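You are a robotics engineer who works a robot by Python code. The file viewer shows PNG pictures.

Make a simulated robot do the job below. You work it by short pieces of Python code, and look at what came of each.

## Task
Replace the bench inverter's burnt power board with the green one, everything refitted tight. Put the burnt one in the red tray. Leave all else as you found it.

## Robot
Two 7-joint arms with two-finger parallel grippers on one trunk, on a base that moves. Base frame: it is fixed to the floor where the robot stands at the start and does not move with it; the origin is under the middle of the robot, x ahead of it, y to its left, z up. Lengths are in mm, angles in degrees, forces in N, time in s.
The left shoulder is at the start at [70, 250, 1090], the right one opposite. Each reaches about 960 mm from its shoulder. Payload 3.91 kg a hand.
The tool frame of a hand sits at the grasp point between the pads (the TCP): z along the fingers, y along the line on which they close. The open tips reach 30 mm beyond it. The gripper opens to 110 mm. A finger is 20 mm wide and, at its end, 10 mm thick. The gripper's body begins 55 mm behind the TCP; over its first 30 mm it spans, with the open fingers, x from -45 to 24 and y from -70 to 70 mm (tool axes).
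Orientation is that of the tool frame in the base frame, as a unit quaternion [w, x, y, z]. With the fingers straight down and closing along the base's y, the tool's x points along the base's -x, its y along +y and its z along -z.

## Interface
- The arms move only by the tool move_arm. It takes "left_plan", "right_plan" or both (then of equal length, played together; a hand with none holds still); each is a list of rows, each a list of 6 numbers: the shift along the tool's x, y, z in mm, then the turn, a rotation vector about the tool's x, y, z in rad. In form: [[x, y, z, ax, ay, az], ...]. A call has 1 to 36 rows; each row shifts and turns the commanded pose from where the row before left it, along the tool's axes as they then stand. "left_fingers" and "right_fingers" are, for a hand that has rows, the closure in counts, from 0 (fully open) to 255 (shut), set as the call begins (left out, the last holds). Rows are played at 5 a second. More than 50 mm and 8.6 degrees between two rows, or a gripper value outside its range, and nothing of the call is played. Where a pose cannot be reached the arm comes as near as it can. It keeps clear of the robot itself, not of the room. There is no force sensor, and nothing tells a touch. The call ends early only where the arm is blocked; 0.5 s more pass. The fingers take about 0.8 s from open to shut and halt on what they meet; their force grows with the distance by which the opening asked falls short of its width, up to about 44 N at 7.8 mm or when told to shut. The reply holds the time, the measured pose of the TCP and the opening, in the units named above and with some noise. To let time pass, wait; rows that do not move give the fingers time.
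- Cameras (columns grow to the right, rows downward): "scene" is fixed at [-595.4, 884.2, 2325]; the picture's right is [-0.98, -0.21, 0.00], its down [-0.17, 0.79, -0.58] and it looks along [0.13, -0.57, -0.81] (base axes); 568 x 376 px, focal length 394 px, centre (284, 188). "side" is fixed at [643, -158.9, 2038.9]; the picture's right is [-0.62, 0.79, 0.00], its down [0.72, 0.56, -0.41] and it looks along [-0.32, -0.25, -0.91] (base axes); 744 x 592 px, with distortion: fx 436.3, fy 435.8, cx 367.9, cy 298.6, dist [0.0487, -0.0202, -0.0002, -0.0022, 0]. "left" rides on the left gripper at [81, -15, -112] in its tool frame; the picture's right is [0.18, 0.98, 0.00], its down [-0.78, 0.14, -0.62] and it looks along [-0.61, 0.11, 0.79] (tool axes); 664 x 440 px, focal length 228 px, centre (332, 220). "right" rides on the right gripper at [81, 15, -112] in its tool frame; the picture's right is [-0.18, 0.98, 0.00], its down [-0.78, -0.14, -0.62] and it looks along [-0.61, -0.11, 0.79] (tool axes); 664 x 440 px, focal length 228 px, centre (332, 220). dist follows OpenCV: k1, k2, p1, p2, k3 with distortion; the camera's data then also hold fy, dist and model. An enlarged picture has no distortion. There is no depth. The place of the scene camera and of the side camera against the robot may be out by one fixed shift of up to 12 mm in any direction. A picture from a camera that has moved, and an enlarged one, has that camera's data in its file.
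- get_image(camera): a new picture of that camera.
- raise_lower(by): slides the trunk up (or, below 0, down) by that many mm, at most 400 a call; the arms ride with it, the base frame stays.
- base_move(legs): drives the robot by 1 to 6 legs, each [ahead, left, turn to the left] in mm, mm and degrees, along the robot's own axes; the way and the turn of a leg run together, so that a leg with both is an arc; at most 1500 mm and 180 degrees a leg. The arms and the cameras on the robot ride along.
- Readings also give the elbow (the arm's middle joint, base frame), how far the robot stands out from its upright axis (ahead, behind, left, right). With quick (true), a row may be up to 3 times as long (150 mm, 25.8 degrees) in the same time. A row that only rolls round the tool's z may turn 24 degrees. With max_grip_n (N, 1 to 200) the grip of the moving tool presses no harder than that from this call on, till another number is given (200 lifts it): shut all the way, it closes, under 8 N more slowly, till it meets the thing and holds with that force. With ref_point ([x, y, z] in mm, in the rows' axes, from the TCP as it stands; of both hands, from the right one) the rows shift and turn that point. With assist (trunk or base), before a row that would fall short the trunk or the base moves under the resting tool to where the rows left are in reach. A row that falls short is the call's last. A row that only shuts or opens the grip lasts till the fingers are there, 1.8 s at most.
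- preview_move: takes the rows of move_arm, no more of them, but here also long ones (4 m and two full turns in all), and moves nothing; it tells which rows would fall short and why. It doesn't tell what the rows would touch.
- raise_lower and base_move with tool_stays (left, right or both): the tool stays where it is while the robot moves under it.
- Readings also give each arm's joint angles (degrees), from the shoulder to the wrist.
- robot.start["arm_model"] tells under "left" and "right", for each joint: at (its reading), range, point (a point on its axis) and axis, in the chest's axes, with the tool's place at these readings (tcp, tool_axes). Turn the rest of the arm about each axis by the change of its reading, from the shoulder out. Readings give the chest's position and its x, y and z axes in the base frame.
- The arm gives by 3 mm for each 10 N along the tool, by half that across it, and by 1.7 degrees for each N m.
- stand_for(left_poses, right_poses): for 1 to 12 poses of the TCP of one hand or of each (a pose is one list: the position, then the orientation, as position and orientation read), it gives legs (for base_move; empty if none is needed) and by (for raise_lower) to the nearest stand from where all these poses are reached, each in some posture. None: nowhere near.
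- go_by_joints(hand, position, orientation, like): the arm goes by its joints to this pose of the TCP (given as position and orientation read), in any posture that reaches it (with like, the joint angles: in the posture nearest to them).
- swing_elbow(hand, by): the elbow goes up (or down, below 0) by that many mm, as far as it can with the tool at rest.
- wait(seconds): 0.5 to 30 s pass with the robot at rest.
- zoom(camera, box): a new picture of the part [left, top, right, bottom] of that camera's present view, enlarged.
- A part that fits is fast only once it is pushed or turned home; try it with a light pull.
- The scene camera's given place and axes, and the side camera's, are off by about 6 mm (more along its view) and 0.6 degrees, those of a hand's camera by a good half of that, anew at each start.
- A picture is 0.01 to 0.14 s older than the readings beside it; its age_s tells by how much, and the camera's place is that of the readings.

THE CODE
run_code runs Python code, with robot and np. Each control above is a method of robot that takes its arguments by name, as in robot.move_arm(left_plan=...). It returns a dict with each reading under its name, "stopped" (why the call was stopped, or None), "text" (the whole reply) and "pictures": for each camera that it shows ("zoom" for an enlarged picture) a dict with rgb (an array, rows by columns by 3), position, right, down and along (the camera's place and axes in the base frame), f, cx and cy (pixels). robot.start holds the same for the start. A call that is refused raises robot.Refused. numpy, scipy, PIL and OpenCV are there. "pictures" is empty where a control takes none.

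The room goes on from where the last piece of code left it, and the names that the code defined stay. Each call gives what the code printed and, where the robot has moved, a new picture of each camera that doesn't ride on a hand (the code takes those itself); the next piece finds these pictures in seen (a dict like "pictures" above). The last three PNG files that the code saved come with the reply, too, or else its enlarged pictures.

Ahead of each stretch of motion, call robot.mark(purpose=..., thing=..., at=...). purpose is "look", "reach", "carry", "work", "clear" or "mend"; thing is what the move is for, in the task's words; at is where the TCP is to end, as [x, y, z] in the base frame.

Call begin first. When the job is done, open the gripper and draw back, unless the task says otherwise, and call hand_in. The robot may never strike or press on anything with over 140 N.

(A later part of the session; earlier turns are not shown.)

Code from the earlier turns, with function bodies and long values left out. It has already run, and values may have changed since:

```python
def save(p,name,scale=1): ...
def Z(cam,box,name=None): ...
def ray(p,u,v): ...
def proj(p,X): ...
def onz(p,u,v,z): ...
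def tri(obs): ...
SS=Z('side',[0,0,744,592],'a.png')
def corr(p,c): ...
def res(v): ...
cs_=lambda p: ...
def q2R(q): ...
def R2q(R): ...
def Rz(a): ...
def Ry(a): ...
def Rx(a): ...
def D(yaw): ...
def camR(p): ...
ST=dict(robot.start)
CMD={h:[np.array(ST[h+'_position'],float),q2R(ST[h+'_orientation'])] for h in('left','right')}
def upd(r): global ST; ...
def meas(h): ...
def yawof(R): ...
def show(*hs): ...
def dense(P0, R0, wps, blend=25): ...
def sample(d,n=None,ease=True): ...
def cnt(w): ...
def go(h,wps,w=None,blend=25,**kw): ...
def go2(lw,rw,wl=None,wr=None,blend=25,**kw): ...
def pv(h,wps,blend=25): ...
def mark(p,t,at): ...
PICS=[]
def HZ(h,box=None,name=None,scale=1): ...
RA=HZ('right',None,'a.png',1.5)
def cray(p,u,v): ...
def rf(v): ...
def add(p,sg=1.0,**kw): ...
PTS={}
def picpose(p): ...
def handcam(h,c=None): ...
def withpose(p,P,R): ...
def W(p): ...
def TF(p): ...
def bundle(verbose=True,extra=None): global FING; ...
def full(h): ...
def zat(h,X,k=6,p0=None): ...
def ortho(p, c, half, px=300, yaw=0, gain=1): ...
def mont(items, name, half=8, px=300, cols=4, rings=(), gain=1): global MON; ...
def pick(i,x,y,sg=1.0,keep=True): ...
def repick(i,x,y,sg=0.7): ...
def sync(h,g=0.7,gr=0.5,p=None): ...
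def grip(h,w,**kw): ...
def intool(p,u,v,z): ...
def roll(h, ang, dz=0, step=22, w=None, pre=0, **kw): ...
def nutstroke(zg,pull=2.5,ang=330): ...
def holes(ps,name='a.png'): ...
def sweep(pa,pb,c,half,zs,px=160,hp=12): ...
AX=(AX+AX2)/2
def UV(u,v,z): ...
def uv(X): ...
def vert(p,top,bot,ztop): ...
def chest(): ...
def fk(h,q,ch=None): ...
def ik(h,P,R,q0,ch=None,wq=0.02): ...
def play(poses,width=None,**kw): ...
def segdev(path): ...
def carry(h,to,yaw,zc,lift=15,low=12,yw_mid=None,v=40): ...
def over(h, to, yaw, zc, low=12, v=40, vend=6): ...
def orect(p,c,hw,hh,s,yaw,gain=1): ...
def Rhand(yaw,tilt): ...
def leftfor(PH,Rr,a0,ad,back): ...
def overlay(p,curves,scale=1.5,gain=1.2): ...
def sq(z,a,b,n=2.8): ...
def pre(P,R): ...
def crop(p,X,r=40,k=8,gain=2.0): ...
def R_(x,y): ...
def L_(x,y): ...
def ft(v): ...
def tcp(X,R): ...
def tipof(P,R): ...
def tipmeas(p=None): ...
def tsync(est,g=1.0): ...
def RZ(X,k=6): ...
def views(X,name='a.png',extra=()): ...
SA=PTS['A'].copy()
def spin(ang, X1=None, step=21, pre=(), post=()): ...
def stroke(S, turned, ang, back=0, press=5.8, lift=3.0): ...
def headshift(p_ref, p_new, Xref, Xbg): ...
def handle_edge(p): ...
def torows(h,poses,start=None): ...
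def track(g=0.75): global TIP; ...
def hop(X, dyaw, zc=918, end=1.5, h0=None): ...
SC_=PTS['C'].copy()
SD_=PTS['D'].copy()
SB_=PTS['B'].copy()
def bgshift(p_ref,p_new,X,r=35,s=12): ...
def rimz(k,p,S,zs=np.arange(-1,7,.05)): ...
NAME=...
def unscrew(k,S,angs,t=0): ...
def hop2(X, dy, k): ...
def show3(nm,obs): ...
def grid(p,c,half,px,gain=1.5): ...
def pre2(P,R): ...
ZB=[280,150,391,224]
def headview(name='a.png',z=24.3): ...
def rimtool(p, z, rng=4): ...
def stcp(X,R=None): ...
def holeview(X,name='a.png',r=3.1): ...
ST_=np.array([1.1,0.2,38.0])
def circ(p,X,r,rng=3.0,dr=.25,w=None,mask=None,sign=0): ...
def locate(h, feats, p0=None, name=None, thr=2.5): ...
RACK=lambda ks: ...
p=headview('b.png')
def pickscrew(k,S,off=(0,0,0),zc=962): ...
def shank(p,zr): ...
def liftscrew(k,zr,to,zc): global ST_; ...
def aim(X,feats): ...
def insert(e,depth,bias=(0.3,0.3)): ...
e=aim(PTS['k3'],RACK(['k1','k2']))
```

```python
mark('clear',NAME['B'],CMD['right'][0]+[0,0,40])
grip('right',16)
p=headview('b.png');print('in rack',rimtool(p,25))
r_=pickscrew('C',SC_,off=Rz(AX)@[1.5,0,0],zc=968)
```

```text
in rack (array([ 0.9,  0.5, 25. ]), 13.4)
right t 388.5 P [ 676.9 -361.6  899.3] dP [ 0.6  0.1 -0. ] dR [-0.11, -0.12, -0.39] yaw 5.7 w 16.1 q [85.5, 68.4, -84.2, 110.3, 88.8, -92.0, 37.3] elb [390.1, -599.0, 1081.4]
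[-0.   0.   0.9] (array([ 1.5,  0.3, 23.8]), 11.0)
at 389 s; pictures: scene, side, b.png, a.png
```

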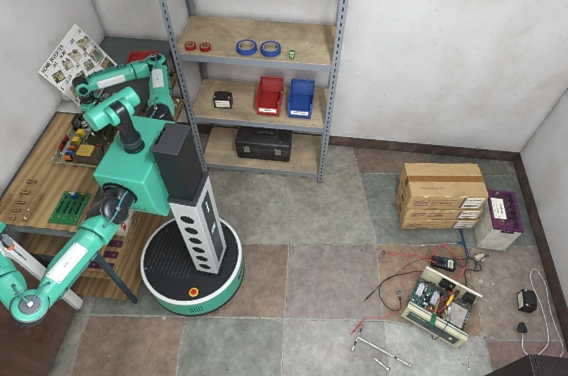

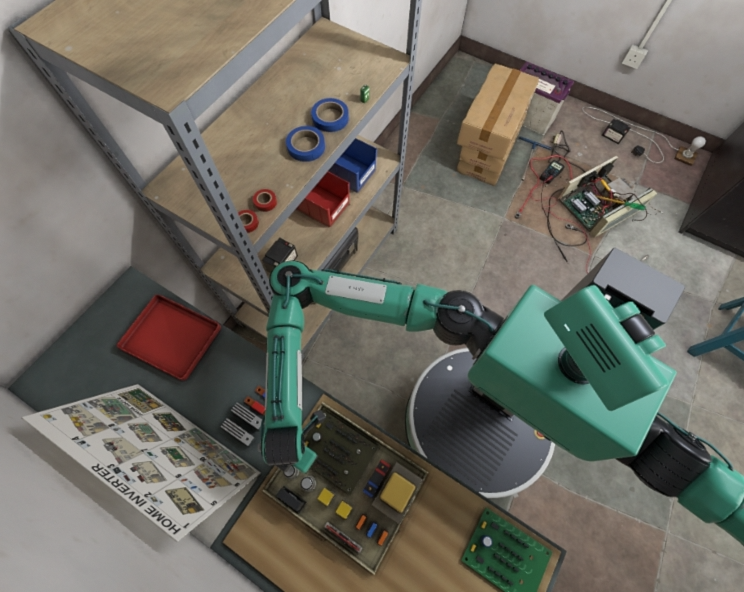

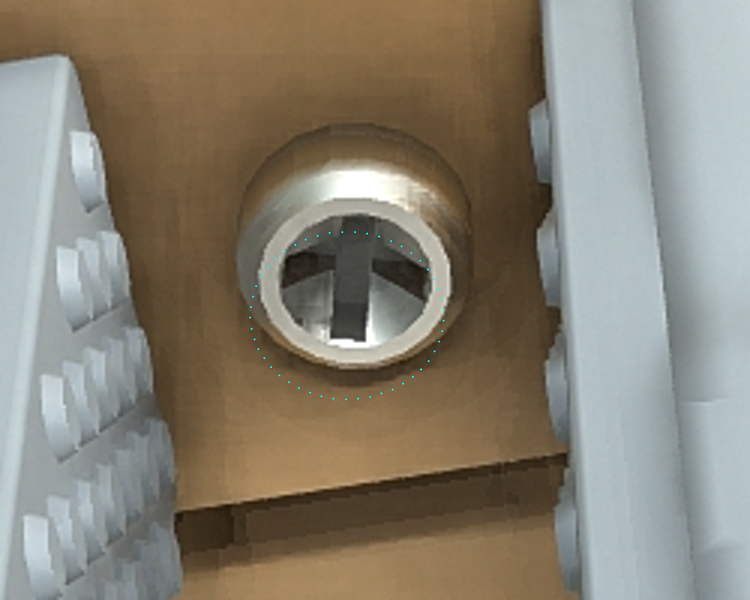

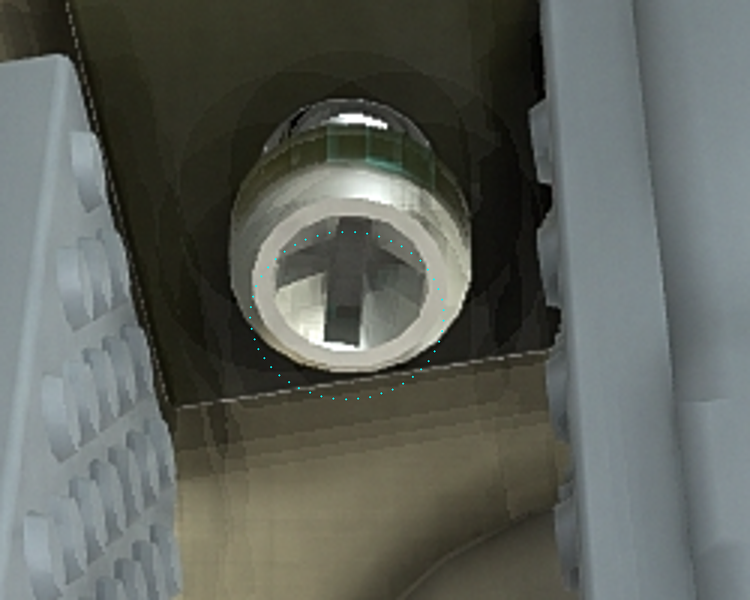

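```python
liftscrew('C',24.3,PTS['k2']+[-1.0,-0.3,4],975)
e=aim(PTS['k2'],RACK(['k1']))
p=HZ('right',ZB);c,sc=circ(p,PTS['k2'],3.08,rng=1.5,mask=lambda t:np.cos(t-np.radians(AX))<-0.2,sign=1);print('own hole',c-PTS['k2'],sc)
p0=full('right')
for k in('k3','k4'):
    pz=zat('right',PTS[k]+[0,0,4.7],6,p0);c,sc=circ(pz,PTS[k]+[0,0,4.7],2.9,rng=1.5,sign=1);print(k,c-PTS[k],sc);PTS['h'+k]=c
```

```text
w 8.0
right t 394.7 P [705.6 175.3 905.3] dP [1.3 0.2 0.1] dR [-0.12, 0.11, -0.28] yaw 5.8 w 8.0 q [88.8, -3.5, -87.5, 74.4, 88.0, -92.2, 73.3] elb [613.9, -184.1, 1082.7]
rim [ 1.2  0.  24.3] [ 1.2  0.2 24.3] shank [ 1.4  0.1 39. ] 14.8
loc ['k1'] [0.2 0.  0.1] [-0.0, -0.0, 0.0] res [0.0, 0.0]
offset [-0.1 -0.2  4.7]
own hole [0.  0.2 0. ] 9.924042701721191
k3 [-0.4  0.5  4.7] 7.146483421325684
k4 [-1.1  0.1  4.7] 6.965399742126465
at 395 s; pictures: scene, side, a.png
```

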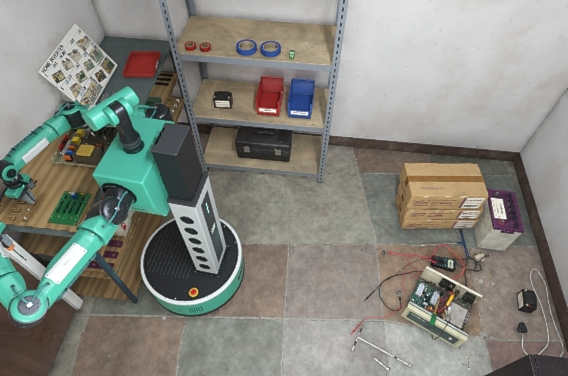

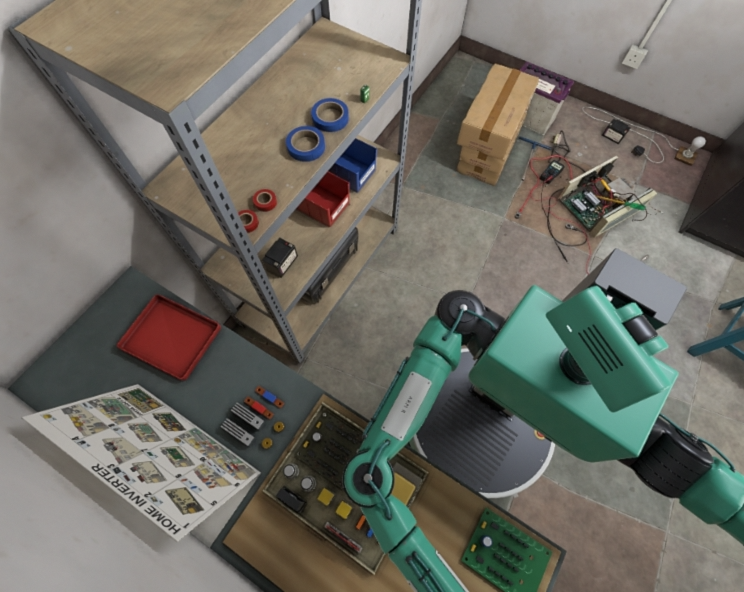

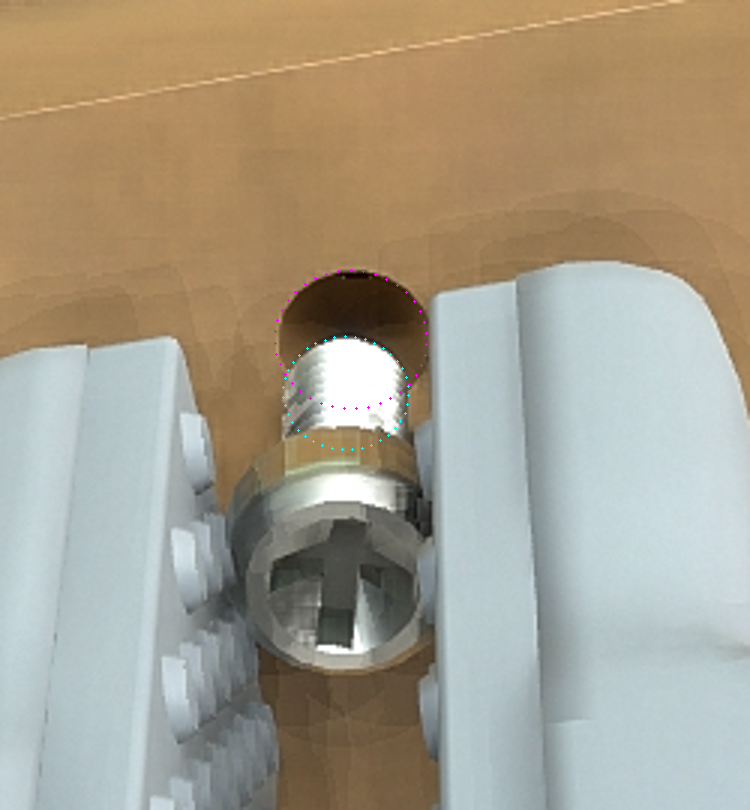

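```python
def putin(e,k,zr,depth=None,w=16,bias=(0.1,0.3)):
    r0=rimtool(HZ('right',ZB),zr)[0]
    insert(e,ST_[2]-30.5 if depth is None else depth,bias)
    p=headview('b.png');r1=rimtool(p,zr)[0];print('rim moved',r1-r0)
    assert np.linalg.norm(r1-r0)<0.8
    mark('clear',NAME[k],CMD['right'][0]+[0,0,40])
    grip('right',w);p=headview('b.png');print('released',rimtool(p,25))
putin(e,'C',24.3)
r_=pickscrew('A',SA,off=Rz(AX)@[-1.2,0,0],zc=985)
```

```text
right t 396.2 P [705.5 176.5 891.2] dP [ 1.   0.9 -0.7] dR [-0.12, 0.11, -0.28] yaw 5.8 w 8.0 q [87.7, -3.6, -88.0, 74.2, 87.2, -91.4, 73.2] elb [612.3, -184.1, 1076.5]
rim moved [0. 0. 0.]
released (array([ 2. ,  0.3, 25. ]), 11.8)
right t 402.3 P [ 562.5 -372.9  899.8] dP [0.2 1.2 0.5] dR [-0.11, -0.01, -0.28] yaw 5.8 w 15.9 q [80.5, 82.7, -79.7, 128.9, 89.4, -91.3, 41.5] elb [294.1, -632.0, 1082.1]
[0.5 0.6 0.5] (array([-0.7, -0.3, 23.8]), 13.2)
at 402 s; pictures: scene, side, b.png, a.png
```

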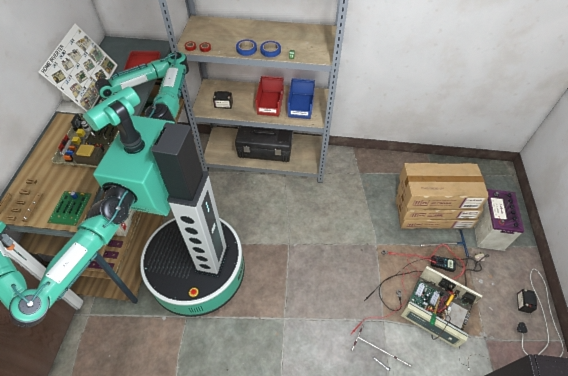

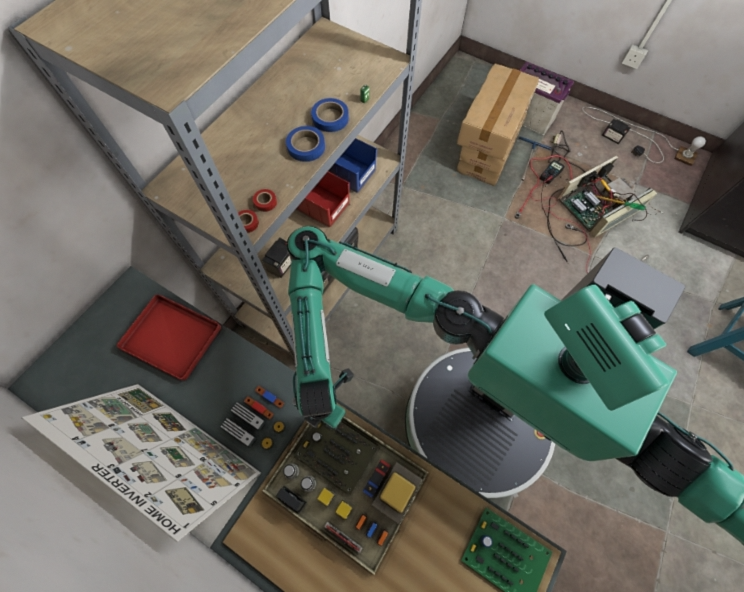

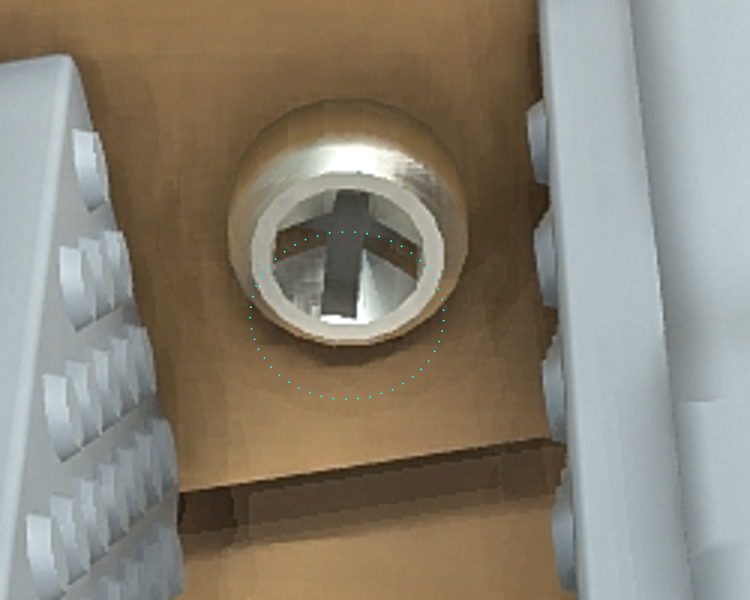

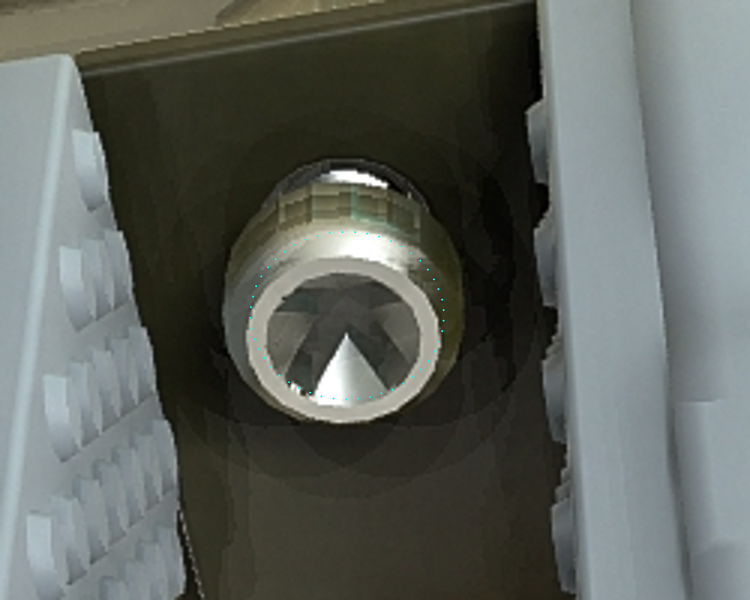

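```python
liftscrew('A',24.3,PTS['k1']+[-0.9,-0.2,4],990)
def aim2(X,feats,r=3.08):
    Pm,Rm=locate('right',feats) if feats else picpose(full('right'))
    p=HZ('right',ZB);c,sc=circ(p,X,r,rng=1.8,mask=lambda t:np.cos(t-np.radians(AX))<-0.2,sign=1);print('own hole',c-X,round(sc,1))
    e=Pm+Rm@ST_-c;print('offset',e);holeview(c,r=r);return e
e=aim2(PTS['k1'],[(k,PTS[k],2.9,1) for k in('hk3','hk4')])
```

```text
w 8.2
right t 408.9 P [706.9 136.2 904.1] dP [ 0.7  1.  -1. ] dR [-0.23, 0.1, -0.39] yaw 5.7 w 8.2 q [89.0, 2.2, -87.3, 80.3, 88.5, -92.4, 73.6] elb [616.8, -226.6, 1080.7]
rim [-1.3  0.  24.3] [-1.3  0.  24.3] shank [-1.1  0.1 39. ] 15.1
loc ['hk3', 'hk4'] [-0.4  0.3  0.6] [0.03, 0.01, -0.03] res [-0.2, -0.4, 0.2, 0.4]
own hole [0.  0.2 0. ] 10.0
offset [-0.7  0.2  4.4]
at 409 s; pictures: scene, side, a.png
```

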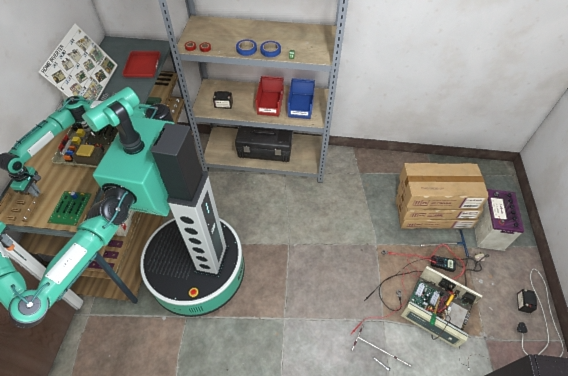

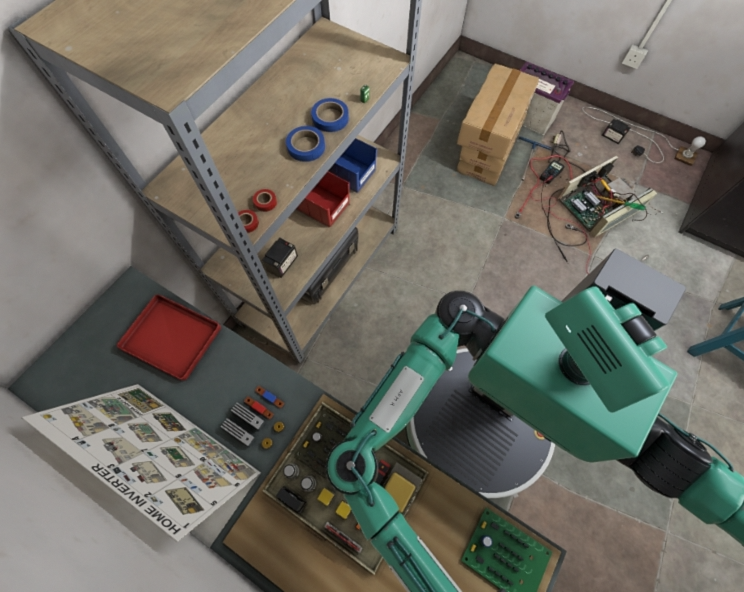

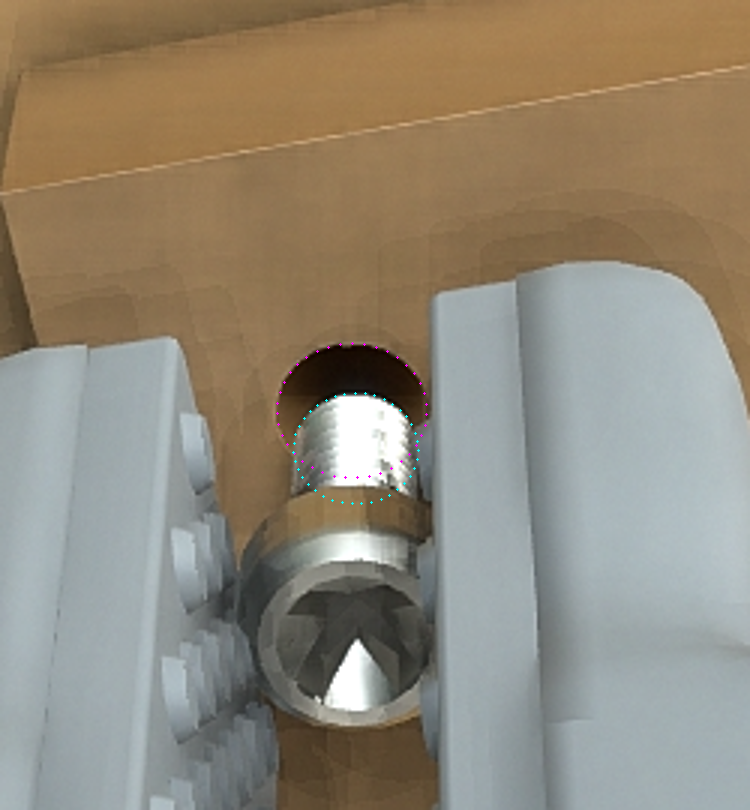

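```python
putin(e,'A',24.3,depth=ST_[2]-30.9,w=30)
print('post',tri([(W(SS),302,361),(W(RA),303/1.5,62/1.5)]),onz(W(SS),302,361,0),onz(W(RA),303/1.5,62/1.5,0),onz(W(RA),303/1.5,45/1.5,0))
TR=HZ('side',[110,280,234,390]);TS=HZ('scene',[100,35,194,97],'c.png')
print('tray corner',tri([(W(TR),434,530),(W(RA),180/1.5,370/1.5)]),tri([(W(TR),84,352),(W(RA),70/1.5,418/1.5)]))
grid(TR,(20,-615,865),150,900).save('a.png')
```

```text
right t 410.4 P [708.  136.8 892.4] dP [ 1.   1.5 -0.2] dR [-0.13, 0.22, -0.39] yaw 5.7 w 8.2 q [87.9, 2.1, -87.9, 80.0, 87.6, -91.7, 73.3] elb [617.8, -226.0, 1073.5]
rim moved [0. 0. 0.]
released (array([-0.3,  0.5, 25. ]), 12.7)
post (array([ 403.7, -726.3,  143.2]), array([5.9, 5.9])) [ 380.  -771.2    0. ] [ 399.  -787.9    0. ] [ 366.5 -769.5    0. ]
tray corner (array([ 728.4, -742. ,  845.5]), array([2.2, 2.2])) (array([ 777.3, -950.4,  860.7]), array([1.2, 1.2]))
at 411 s; pictures: scene, side, b.png, c.png, a.png
```

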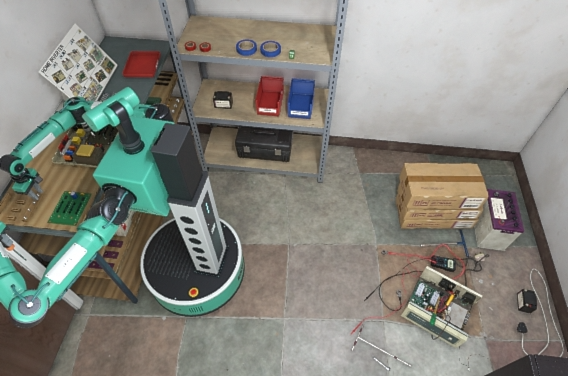

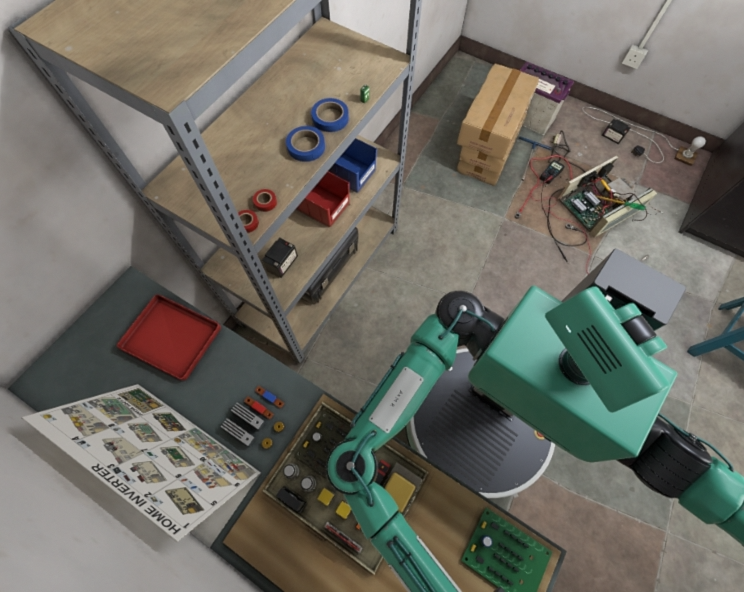

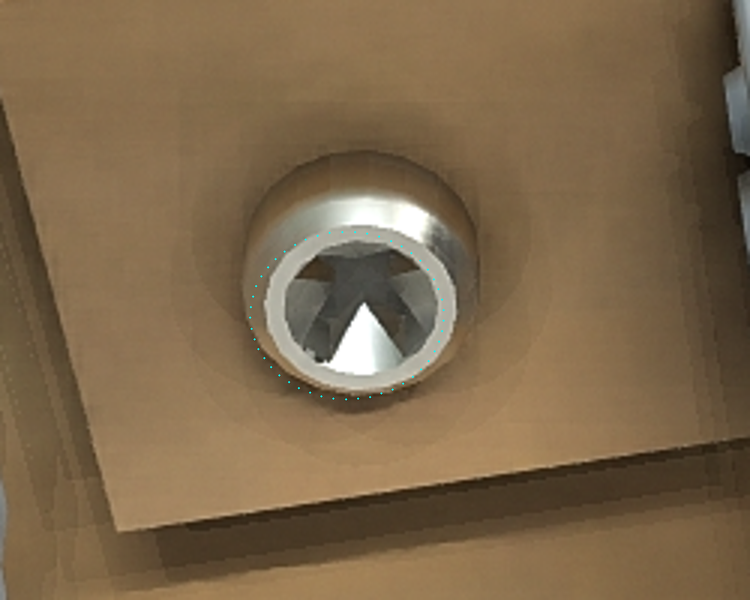

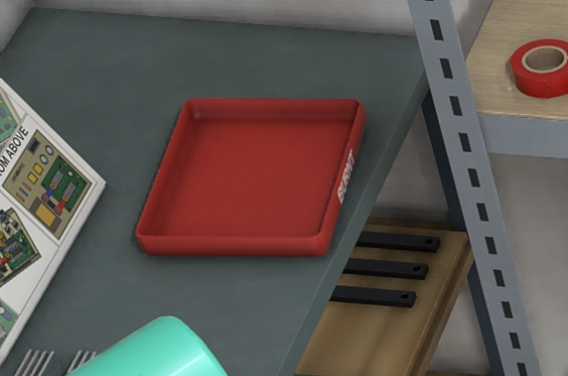

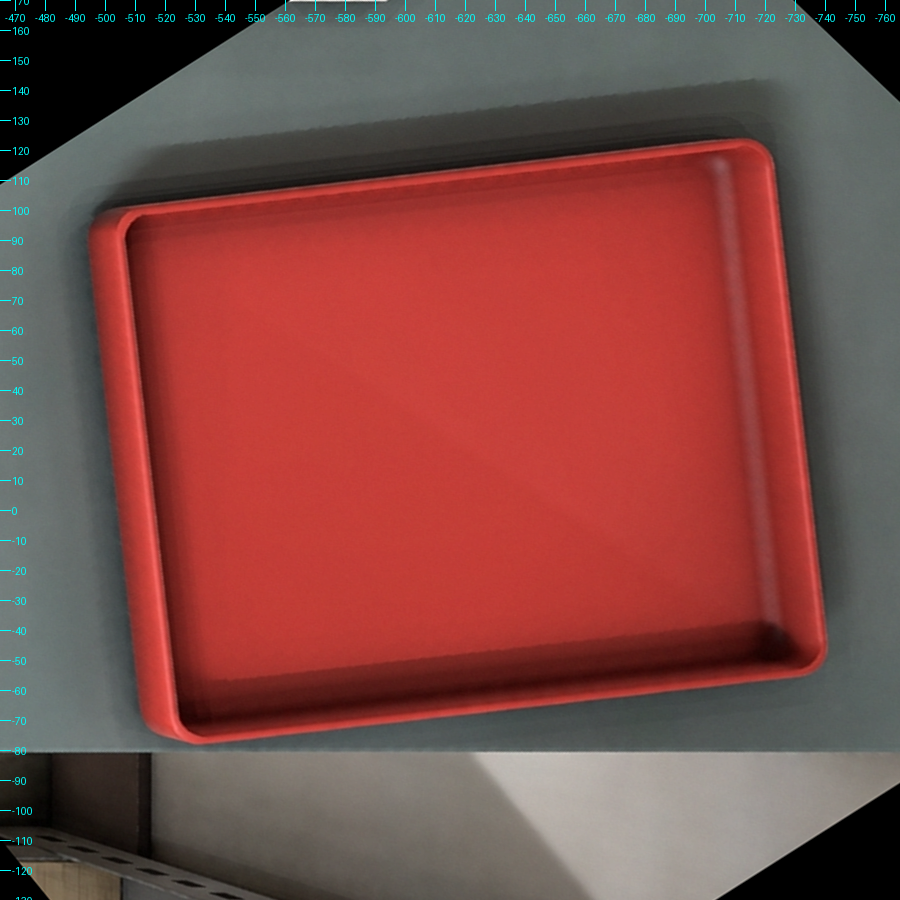

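```python
CAP=PTS['cap'].copy();tg=np.r_[CAP[:2],909]
P=CMD['right'][0]
mark('reach','burnt power board',tg)
go('right',[(P+[0,0,12],None,12)]+over('right',tg,AX,985,low=22,v=45,vend=10),blend=10);show('right')
p0=full('right');save(p0,'a.png',1.5)
STUDS=lambda:[('sr',PTS['sr'],1.95,0),('sb',PTS['sb'],1.95,0)]
Pm,Rm=locate('right',STUDS()+[('cap',CAP,8.9,-1)],p0,'b.png');print(Pm-tg)
```

```text
right t 416.0 P [ 616.8 -349.6  908.3] dP [-0.4  0.4 -0.7] dR [-0.1, -0.23, -0.28] yaw 5.8 w 29.9 q [82.2, 73.6, -79.9, 121.3, 89.2, -93.1, 43.0] elb [354.7, -614.1, 1079.1]
loc ['sr', 'sb', 'cap'] [ 0.2 -0.6  0.1] [-0.03, -0.01, 0.11] res [-0.2, 0.3, 0.6, -0.6, -0.3, 0.2]
[0.1 0.2 0.1]
at 416 s; pictures: scene, side, a.png, b.png
```

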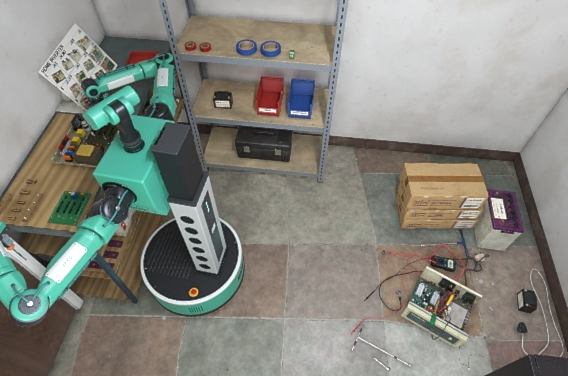

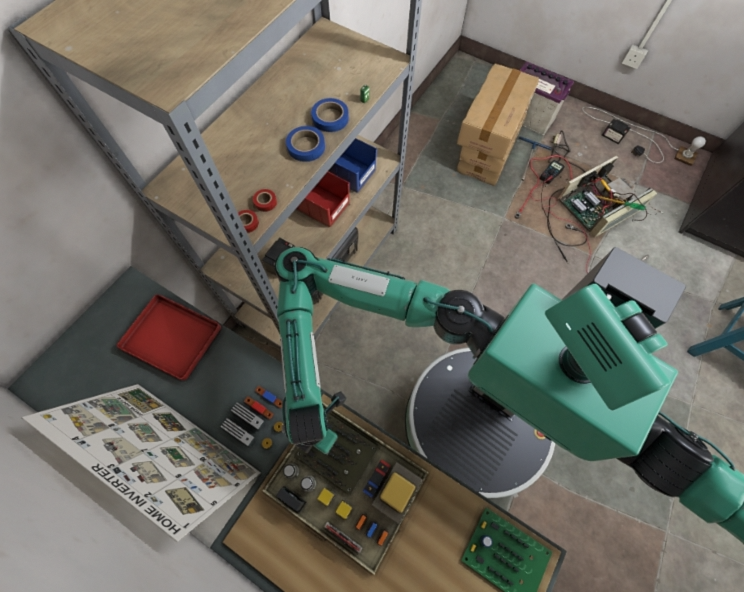

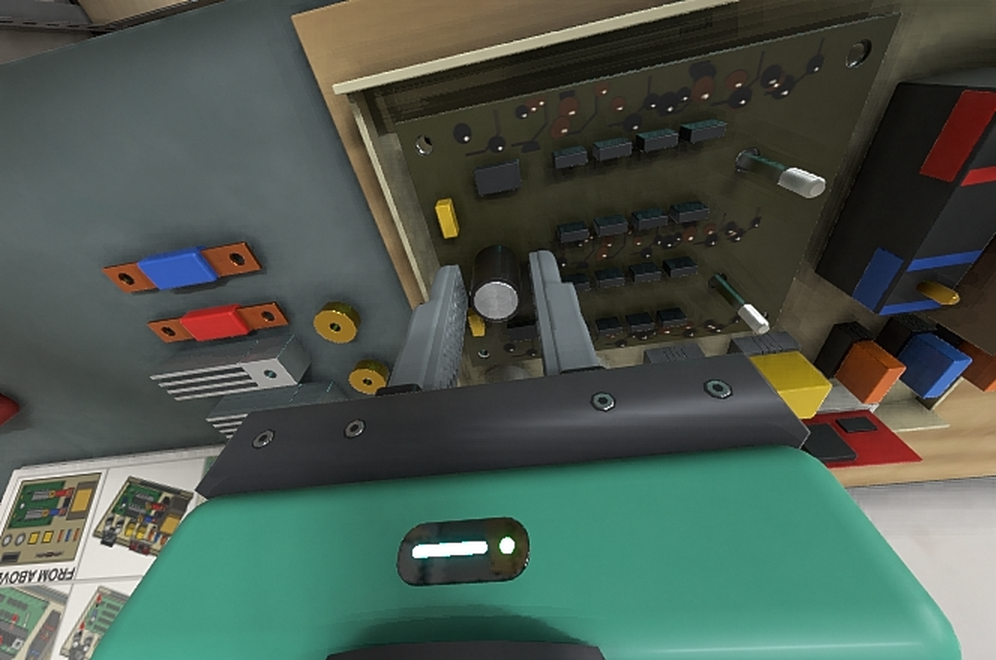

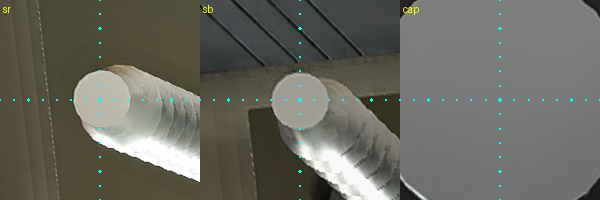

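```python
grip('right',0,max_grip_n=200);print(ST['right_gripper_width'])
BZ=866.8
BH={'sr':np.r_[PTS['sr'][:2],BZ],'sb':np.r_[PTS['sb'][:2],BZ],'A':np.r_[SA[:2],BZ],'B':np.r_[SB_[:2],BZ],'C':np.r_[SC_[:2],BZ],'D':np.r_[SD_[:2],BZ]}
p0=full('right');Pm,Rm=locate('right',STUDS(),p0)
BREF=[(zat('right',X,6,p0),k,X,7) for k,X in BH.items()];mont(BREF,'a.png',px=200,cols=6,gain=1.6)
B_in={k:Rm.T@(X-Pm) for k,X in BH.items()}
P=CMD['right'][0]
mark('carry','burnt power board',P+[0,0,52])
go('right',[(P+[0,0,10],None,5),(P+[0,0,52],None,9)],blend=0);show('right')
p0=full('right');save(p0,'c.png',1.5);Pm,Rm=picpose(p0)
mont([(zat('right',Pm+Rm@X,6,p0),k,Pm+Rm@X,7) for k,X in B_in.items()],'b.png',px=200,cols=6,gain=1.6)
```

```text
20.8
loc ['sr', 'sb'] [ 0.1 -0.4 -0.2] [-0.0, -0.01, 0.01] res [-0.1, -0.0, 0.1, 0.1]
right t 419.4 P [ 618.7 -349.2  960.4] dP [ 1.5  0.8 -0.6] dR [-0.1, -0.23, -0.39] yaw 5.7 w 20.8 q [86.3, 72.7, -76.0, 120.6, 94.0, -99.5, 43.5] elb [360.5, -613.3, 1086.7]
at 419 s; pictures: scene, side, a.png, c.png, b.png
```

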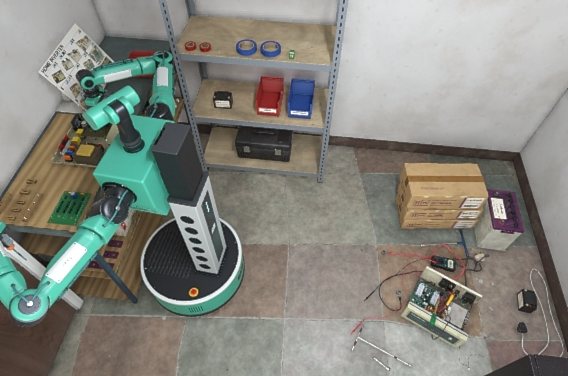

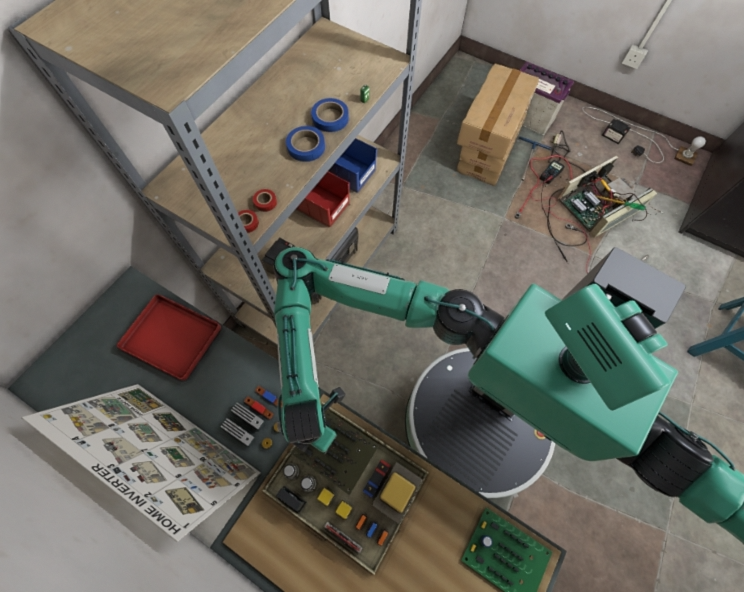

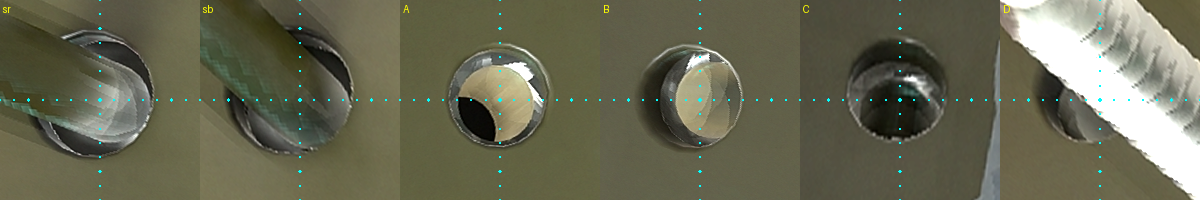

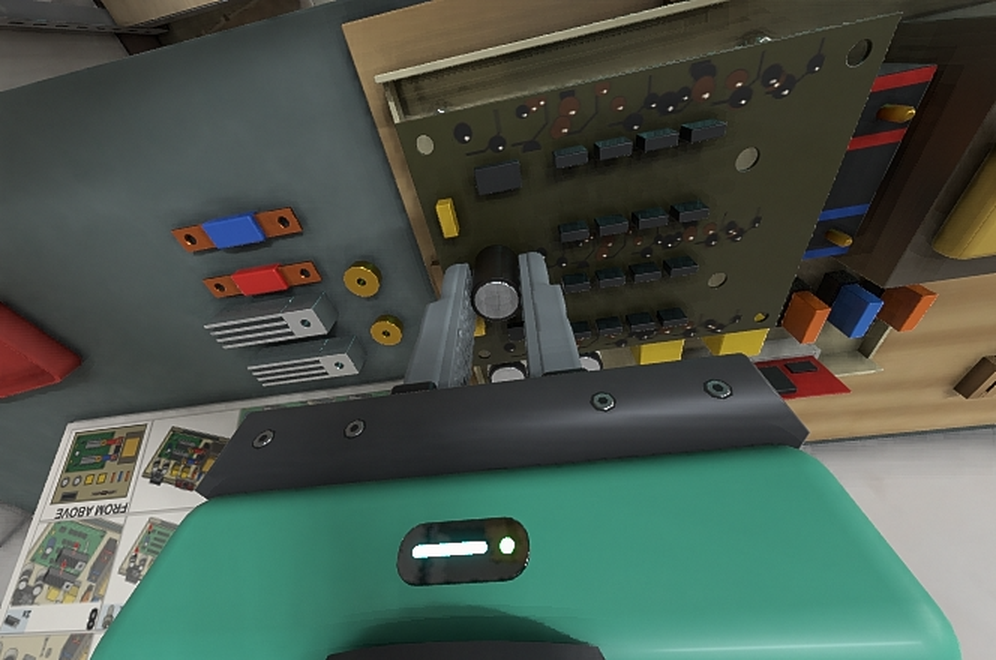

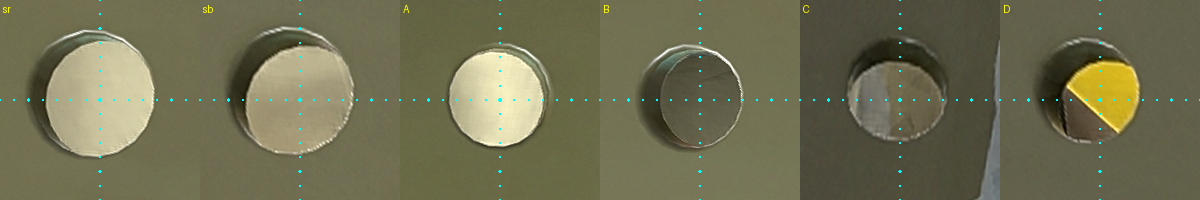

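```python
TA=AX+6.1;TC=UV(23.5,-623.5,0)
tcap=TC+Rz(TA)@[0,61,0];print(tcap)
YT=TA-180
P=CMD['right'][0]
wp=[(P+[0,-8,20],D(AX-3),25),(UV(28,-240,988),D(-45)),(UV(26,-400,985),D(-110)),(tcap+[0,15,965],D(YT+8)),(tcap+[0,0,925],D(YT),20)]
ps=sample(dense(*CMD['right'],wp,15));print(len(ps))
qq=np.array(ST['right_joint angles'])
for P_,R_ in ps[::4]+[ps[-1]]:
    qq,e=ik('right',P_,R_,qq);pts=fk('right',qq)[2];a,b=pts[3][:2],pts[5][:2];d=(b-a)/np.linalg.norm(b-a);r=np.array([380,-771])-a
    print(qq,round(e),'post',round(np.linalg.norm(r-d*np.clip(r@d,0,370))))
print(robot.preview_move(right_plan=torows('right',ps))['text'])
mark('carry','burnt power board',ps[-1][0])
play({'right':ps});show('right')
p0=full('right');save(p0,'a.png',1.5)
TR2=HZ('side',[110,280,234,390],'b.png');HZ('scene',[100,35,194,97],'c.png');
```

```text
[ 654.9 -805.2    0. ]
26
[  87.1   73.2  -75.4  119.6   95.3 -100.6   43.8] 0 post 160
[  87.9   79.2  -75.   113.    94.9 -102.    60.5] 0 post 158
[  87.9   83.   -75.2  104.6   93.1 -102.3   78.1] 0 post 161
[  87.7   84.7  -75.5   94.7   90.9 -102.2   96.5] 0 post 151
[  87.7   84.2  -75.7   82.3   88.2 -101.9  114.4] 0 post 132
[  87.7   81.   -76.2   64.2   84.7 -100.3  129.4] 0 post 112
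[ 84.8  77.1 -77.3  49.7  84.3 -95.1 140.2] 0 post 108
[ 84.3  76.9 -77.5  49.1  84.6 -94.5 140.9] 0 post 108
every row is in reach
right t 425.9 P [ 653.8 -804.6  925.2] dP [-1.1  0.6  0.2] dR [-0.01, 0.11, -0.05] yaw -167.8 w 20.8 q [82.8, 77.3, -74.7, 50.3, 83.4, -95.3, 141.5] elb [330.7, -621.5, 1083.0]
at 426 s; pictures: scene, side, a.png, b.png, c.png
```

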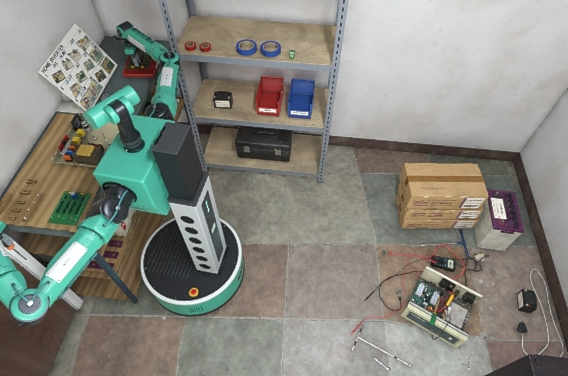

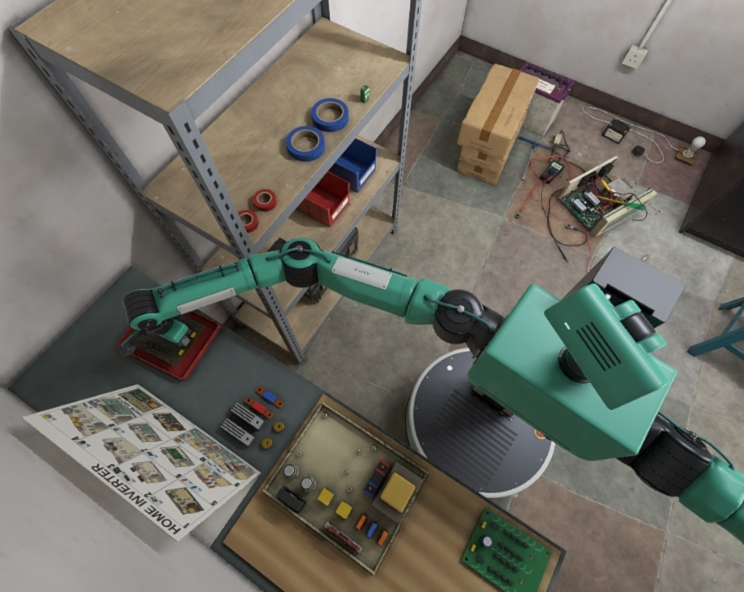

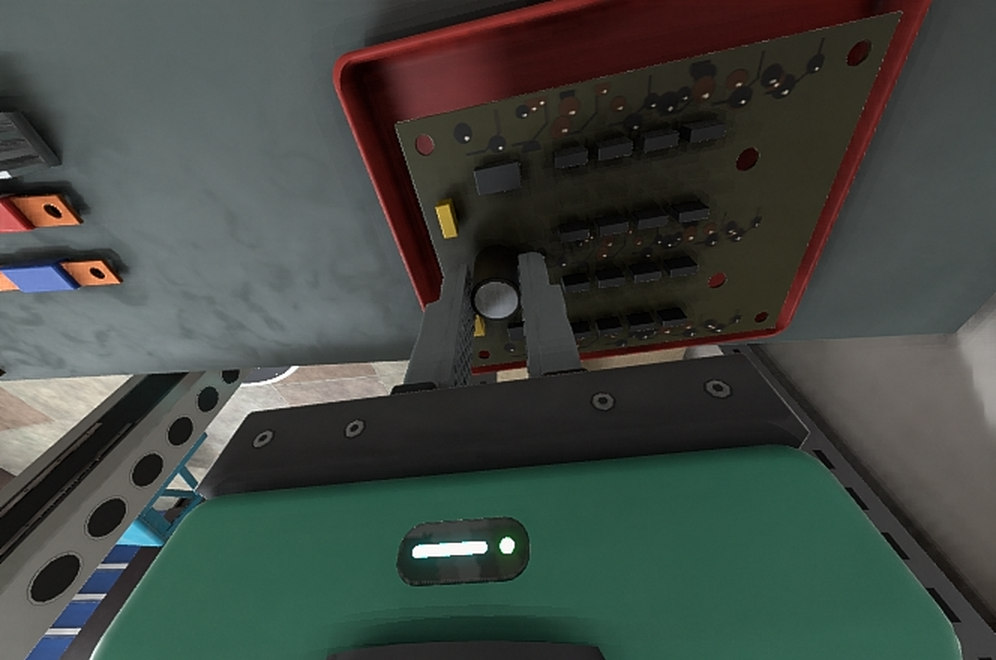

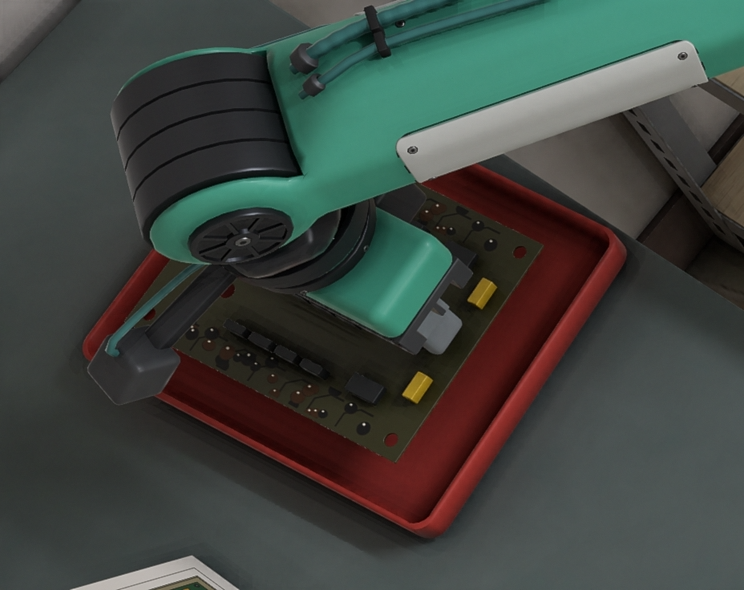

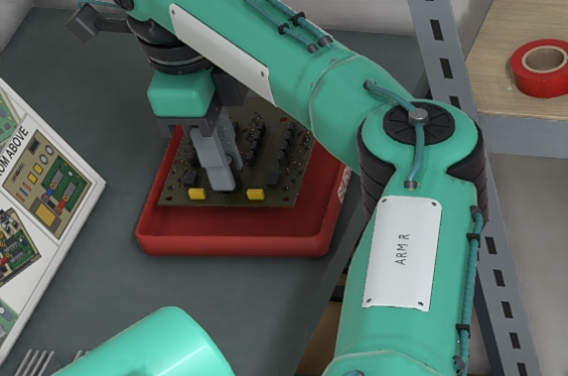

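```python
Pm,Rm=picpose(p0)
for uv_ in((336,68),(783,335),(427,305),(932,2)): print((Rm.T@(onz(W(p0),uv_[0]/1.5,uv_[1]/1.5,863)-Pm)))
tg=tcap+[0,0,886]
mark('carry','burnt power board',tg)
go('right',[(tcap+[0,0,897],None,15),(tg,None,5)],blend=0);show('right')
p0=full('right');Pm,Rm=picpose(p0);print(Pm)
mont([(zat('right',Pm+Rm@X,6,p0),k,Pm+Rm@X,7) for k,X in B_in.items()],'b.png',px=200,cols=6,gain=2.2)
save(p0,'a.png',1.5)
S6=HZ('side',[290,400,414,499],'c.png')
```

```text
[ 85.3 -48.9  62.1]
[-91.  169.2  62.6]
[-29.1 -47.7  62.3]
[ 65.5 169.8  62.2]
right t 427.3 P [ 653.2 -805.5  888.2] dP [-1.7 -0.3  2.2] dR [-0.02, 0.23, -0.05] yaw -167.8 w 20.8 q [82.0, 77.6, -80.8, 50.3, 87.7, -90.0, 141.6] elb [331.1, -623.6, 1078.3]
[ 653.3 -804.5  887.9]
at 427 s; pictures: scene, side, b.png, a.png, c.png
```

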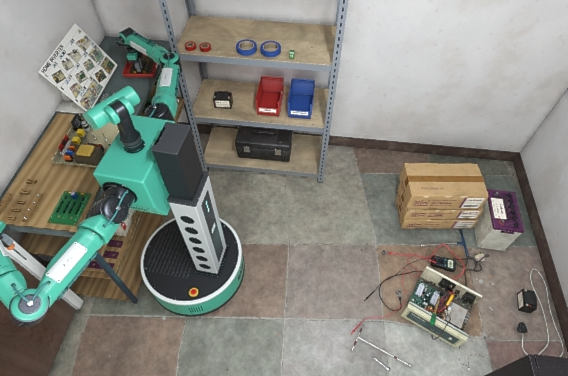

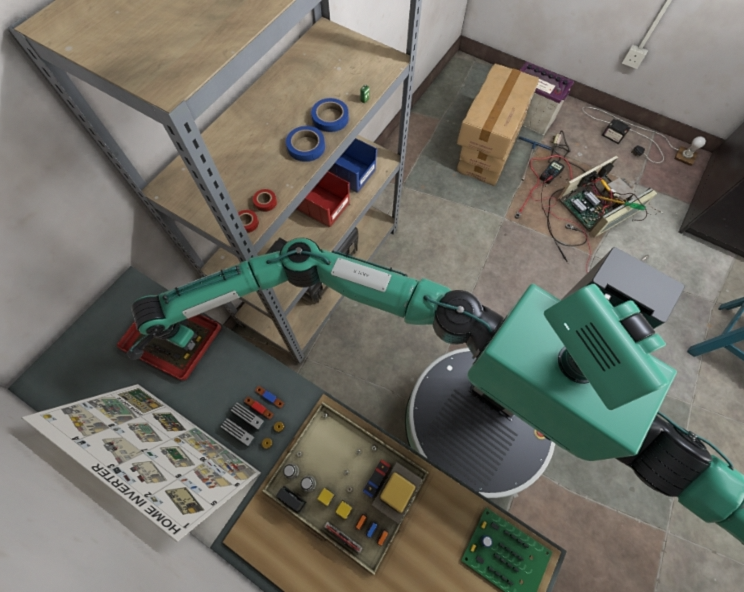

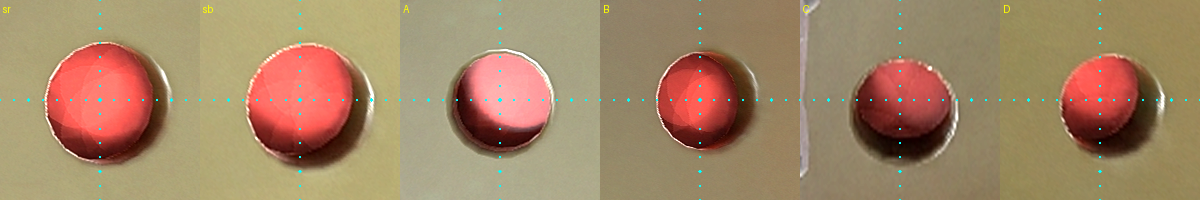

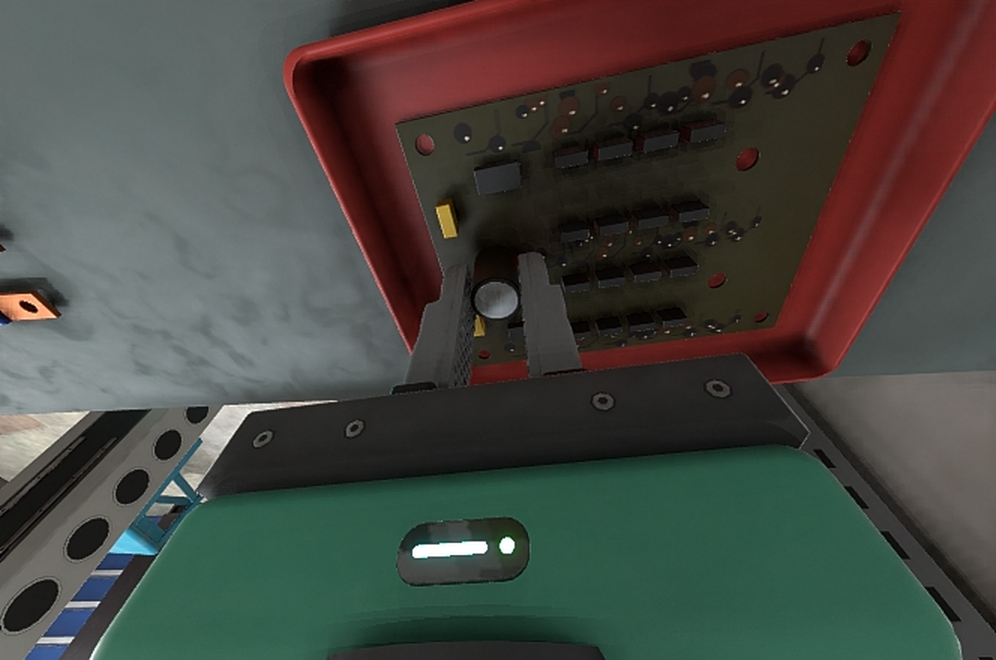

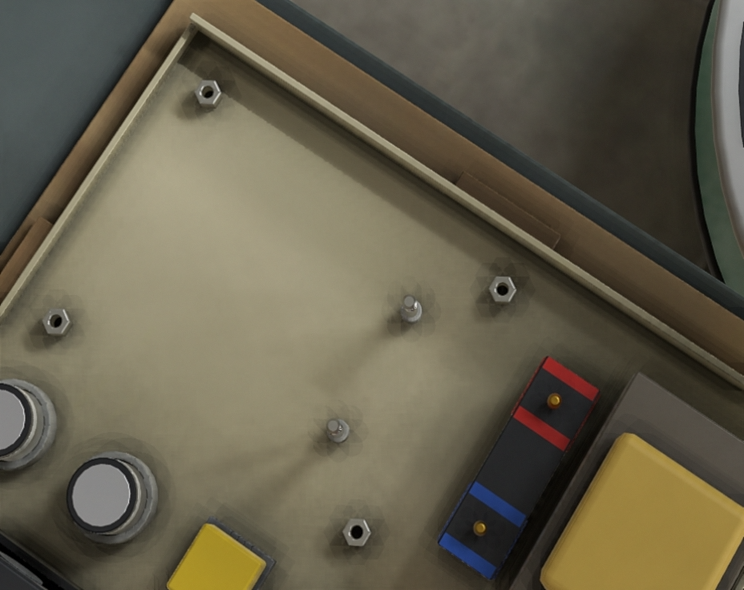

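```python
mark('clear','burnt power board',CMD['right'][0]+[0,0,60])
P,R=CMD['right'];play({'right':[(P+[0,0,1.5],R)]});grip('right',33)
P=CMD['right'][0];GC=PTS['gcap'].copy();tg=np.r_[GC[:2],901.7]
wp=[(P+[0,0,30],None,20),(P+[0,15,85],D(YT+6)),(UV(25,-300,992),D(-120)),(UV(20,60,995),D(-45)),(tg+[0,-35,90],D(AX-4)),(tg+[0,0,45],D(AX),30),(tg+[0,0,26],None,15)]
ps=sample(dense(*CMD['right'],wp,15));print(len(ps))
print(robot.preview_move(right_plan=torows('right',ps))['text'])
mark('reach','green power board',ps[-1][0])
play({'right':ps});show('right')
p0=full('right');save(p0,'a.png',1.5)
its=[(zat('right',PTS[k],6,p0),k,PTS[k],12 if k=='gcap' else 7) for k in('gA','gB','gC','gD','gs1','gs2','gcap')]
mont(its,'b.png',cols=4)
HZ('side',[110,280,234,390],'c.png');
```

```text
30
every row is in reach
right t 435.5 P [544.4 104.5 927.2] dP [ 1.   0.1 -0.5] dR [-0.11, -0.01, -0.28] yaw 5.8 w 33.0 q [89.7, 6.9, -84.9, 110.4, 91.4, -94.9, 99.0] elb [617.2, -256.2, 1088.0]
at 436 s; pictures: scene, side, a.png, b.png, c.png
```

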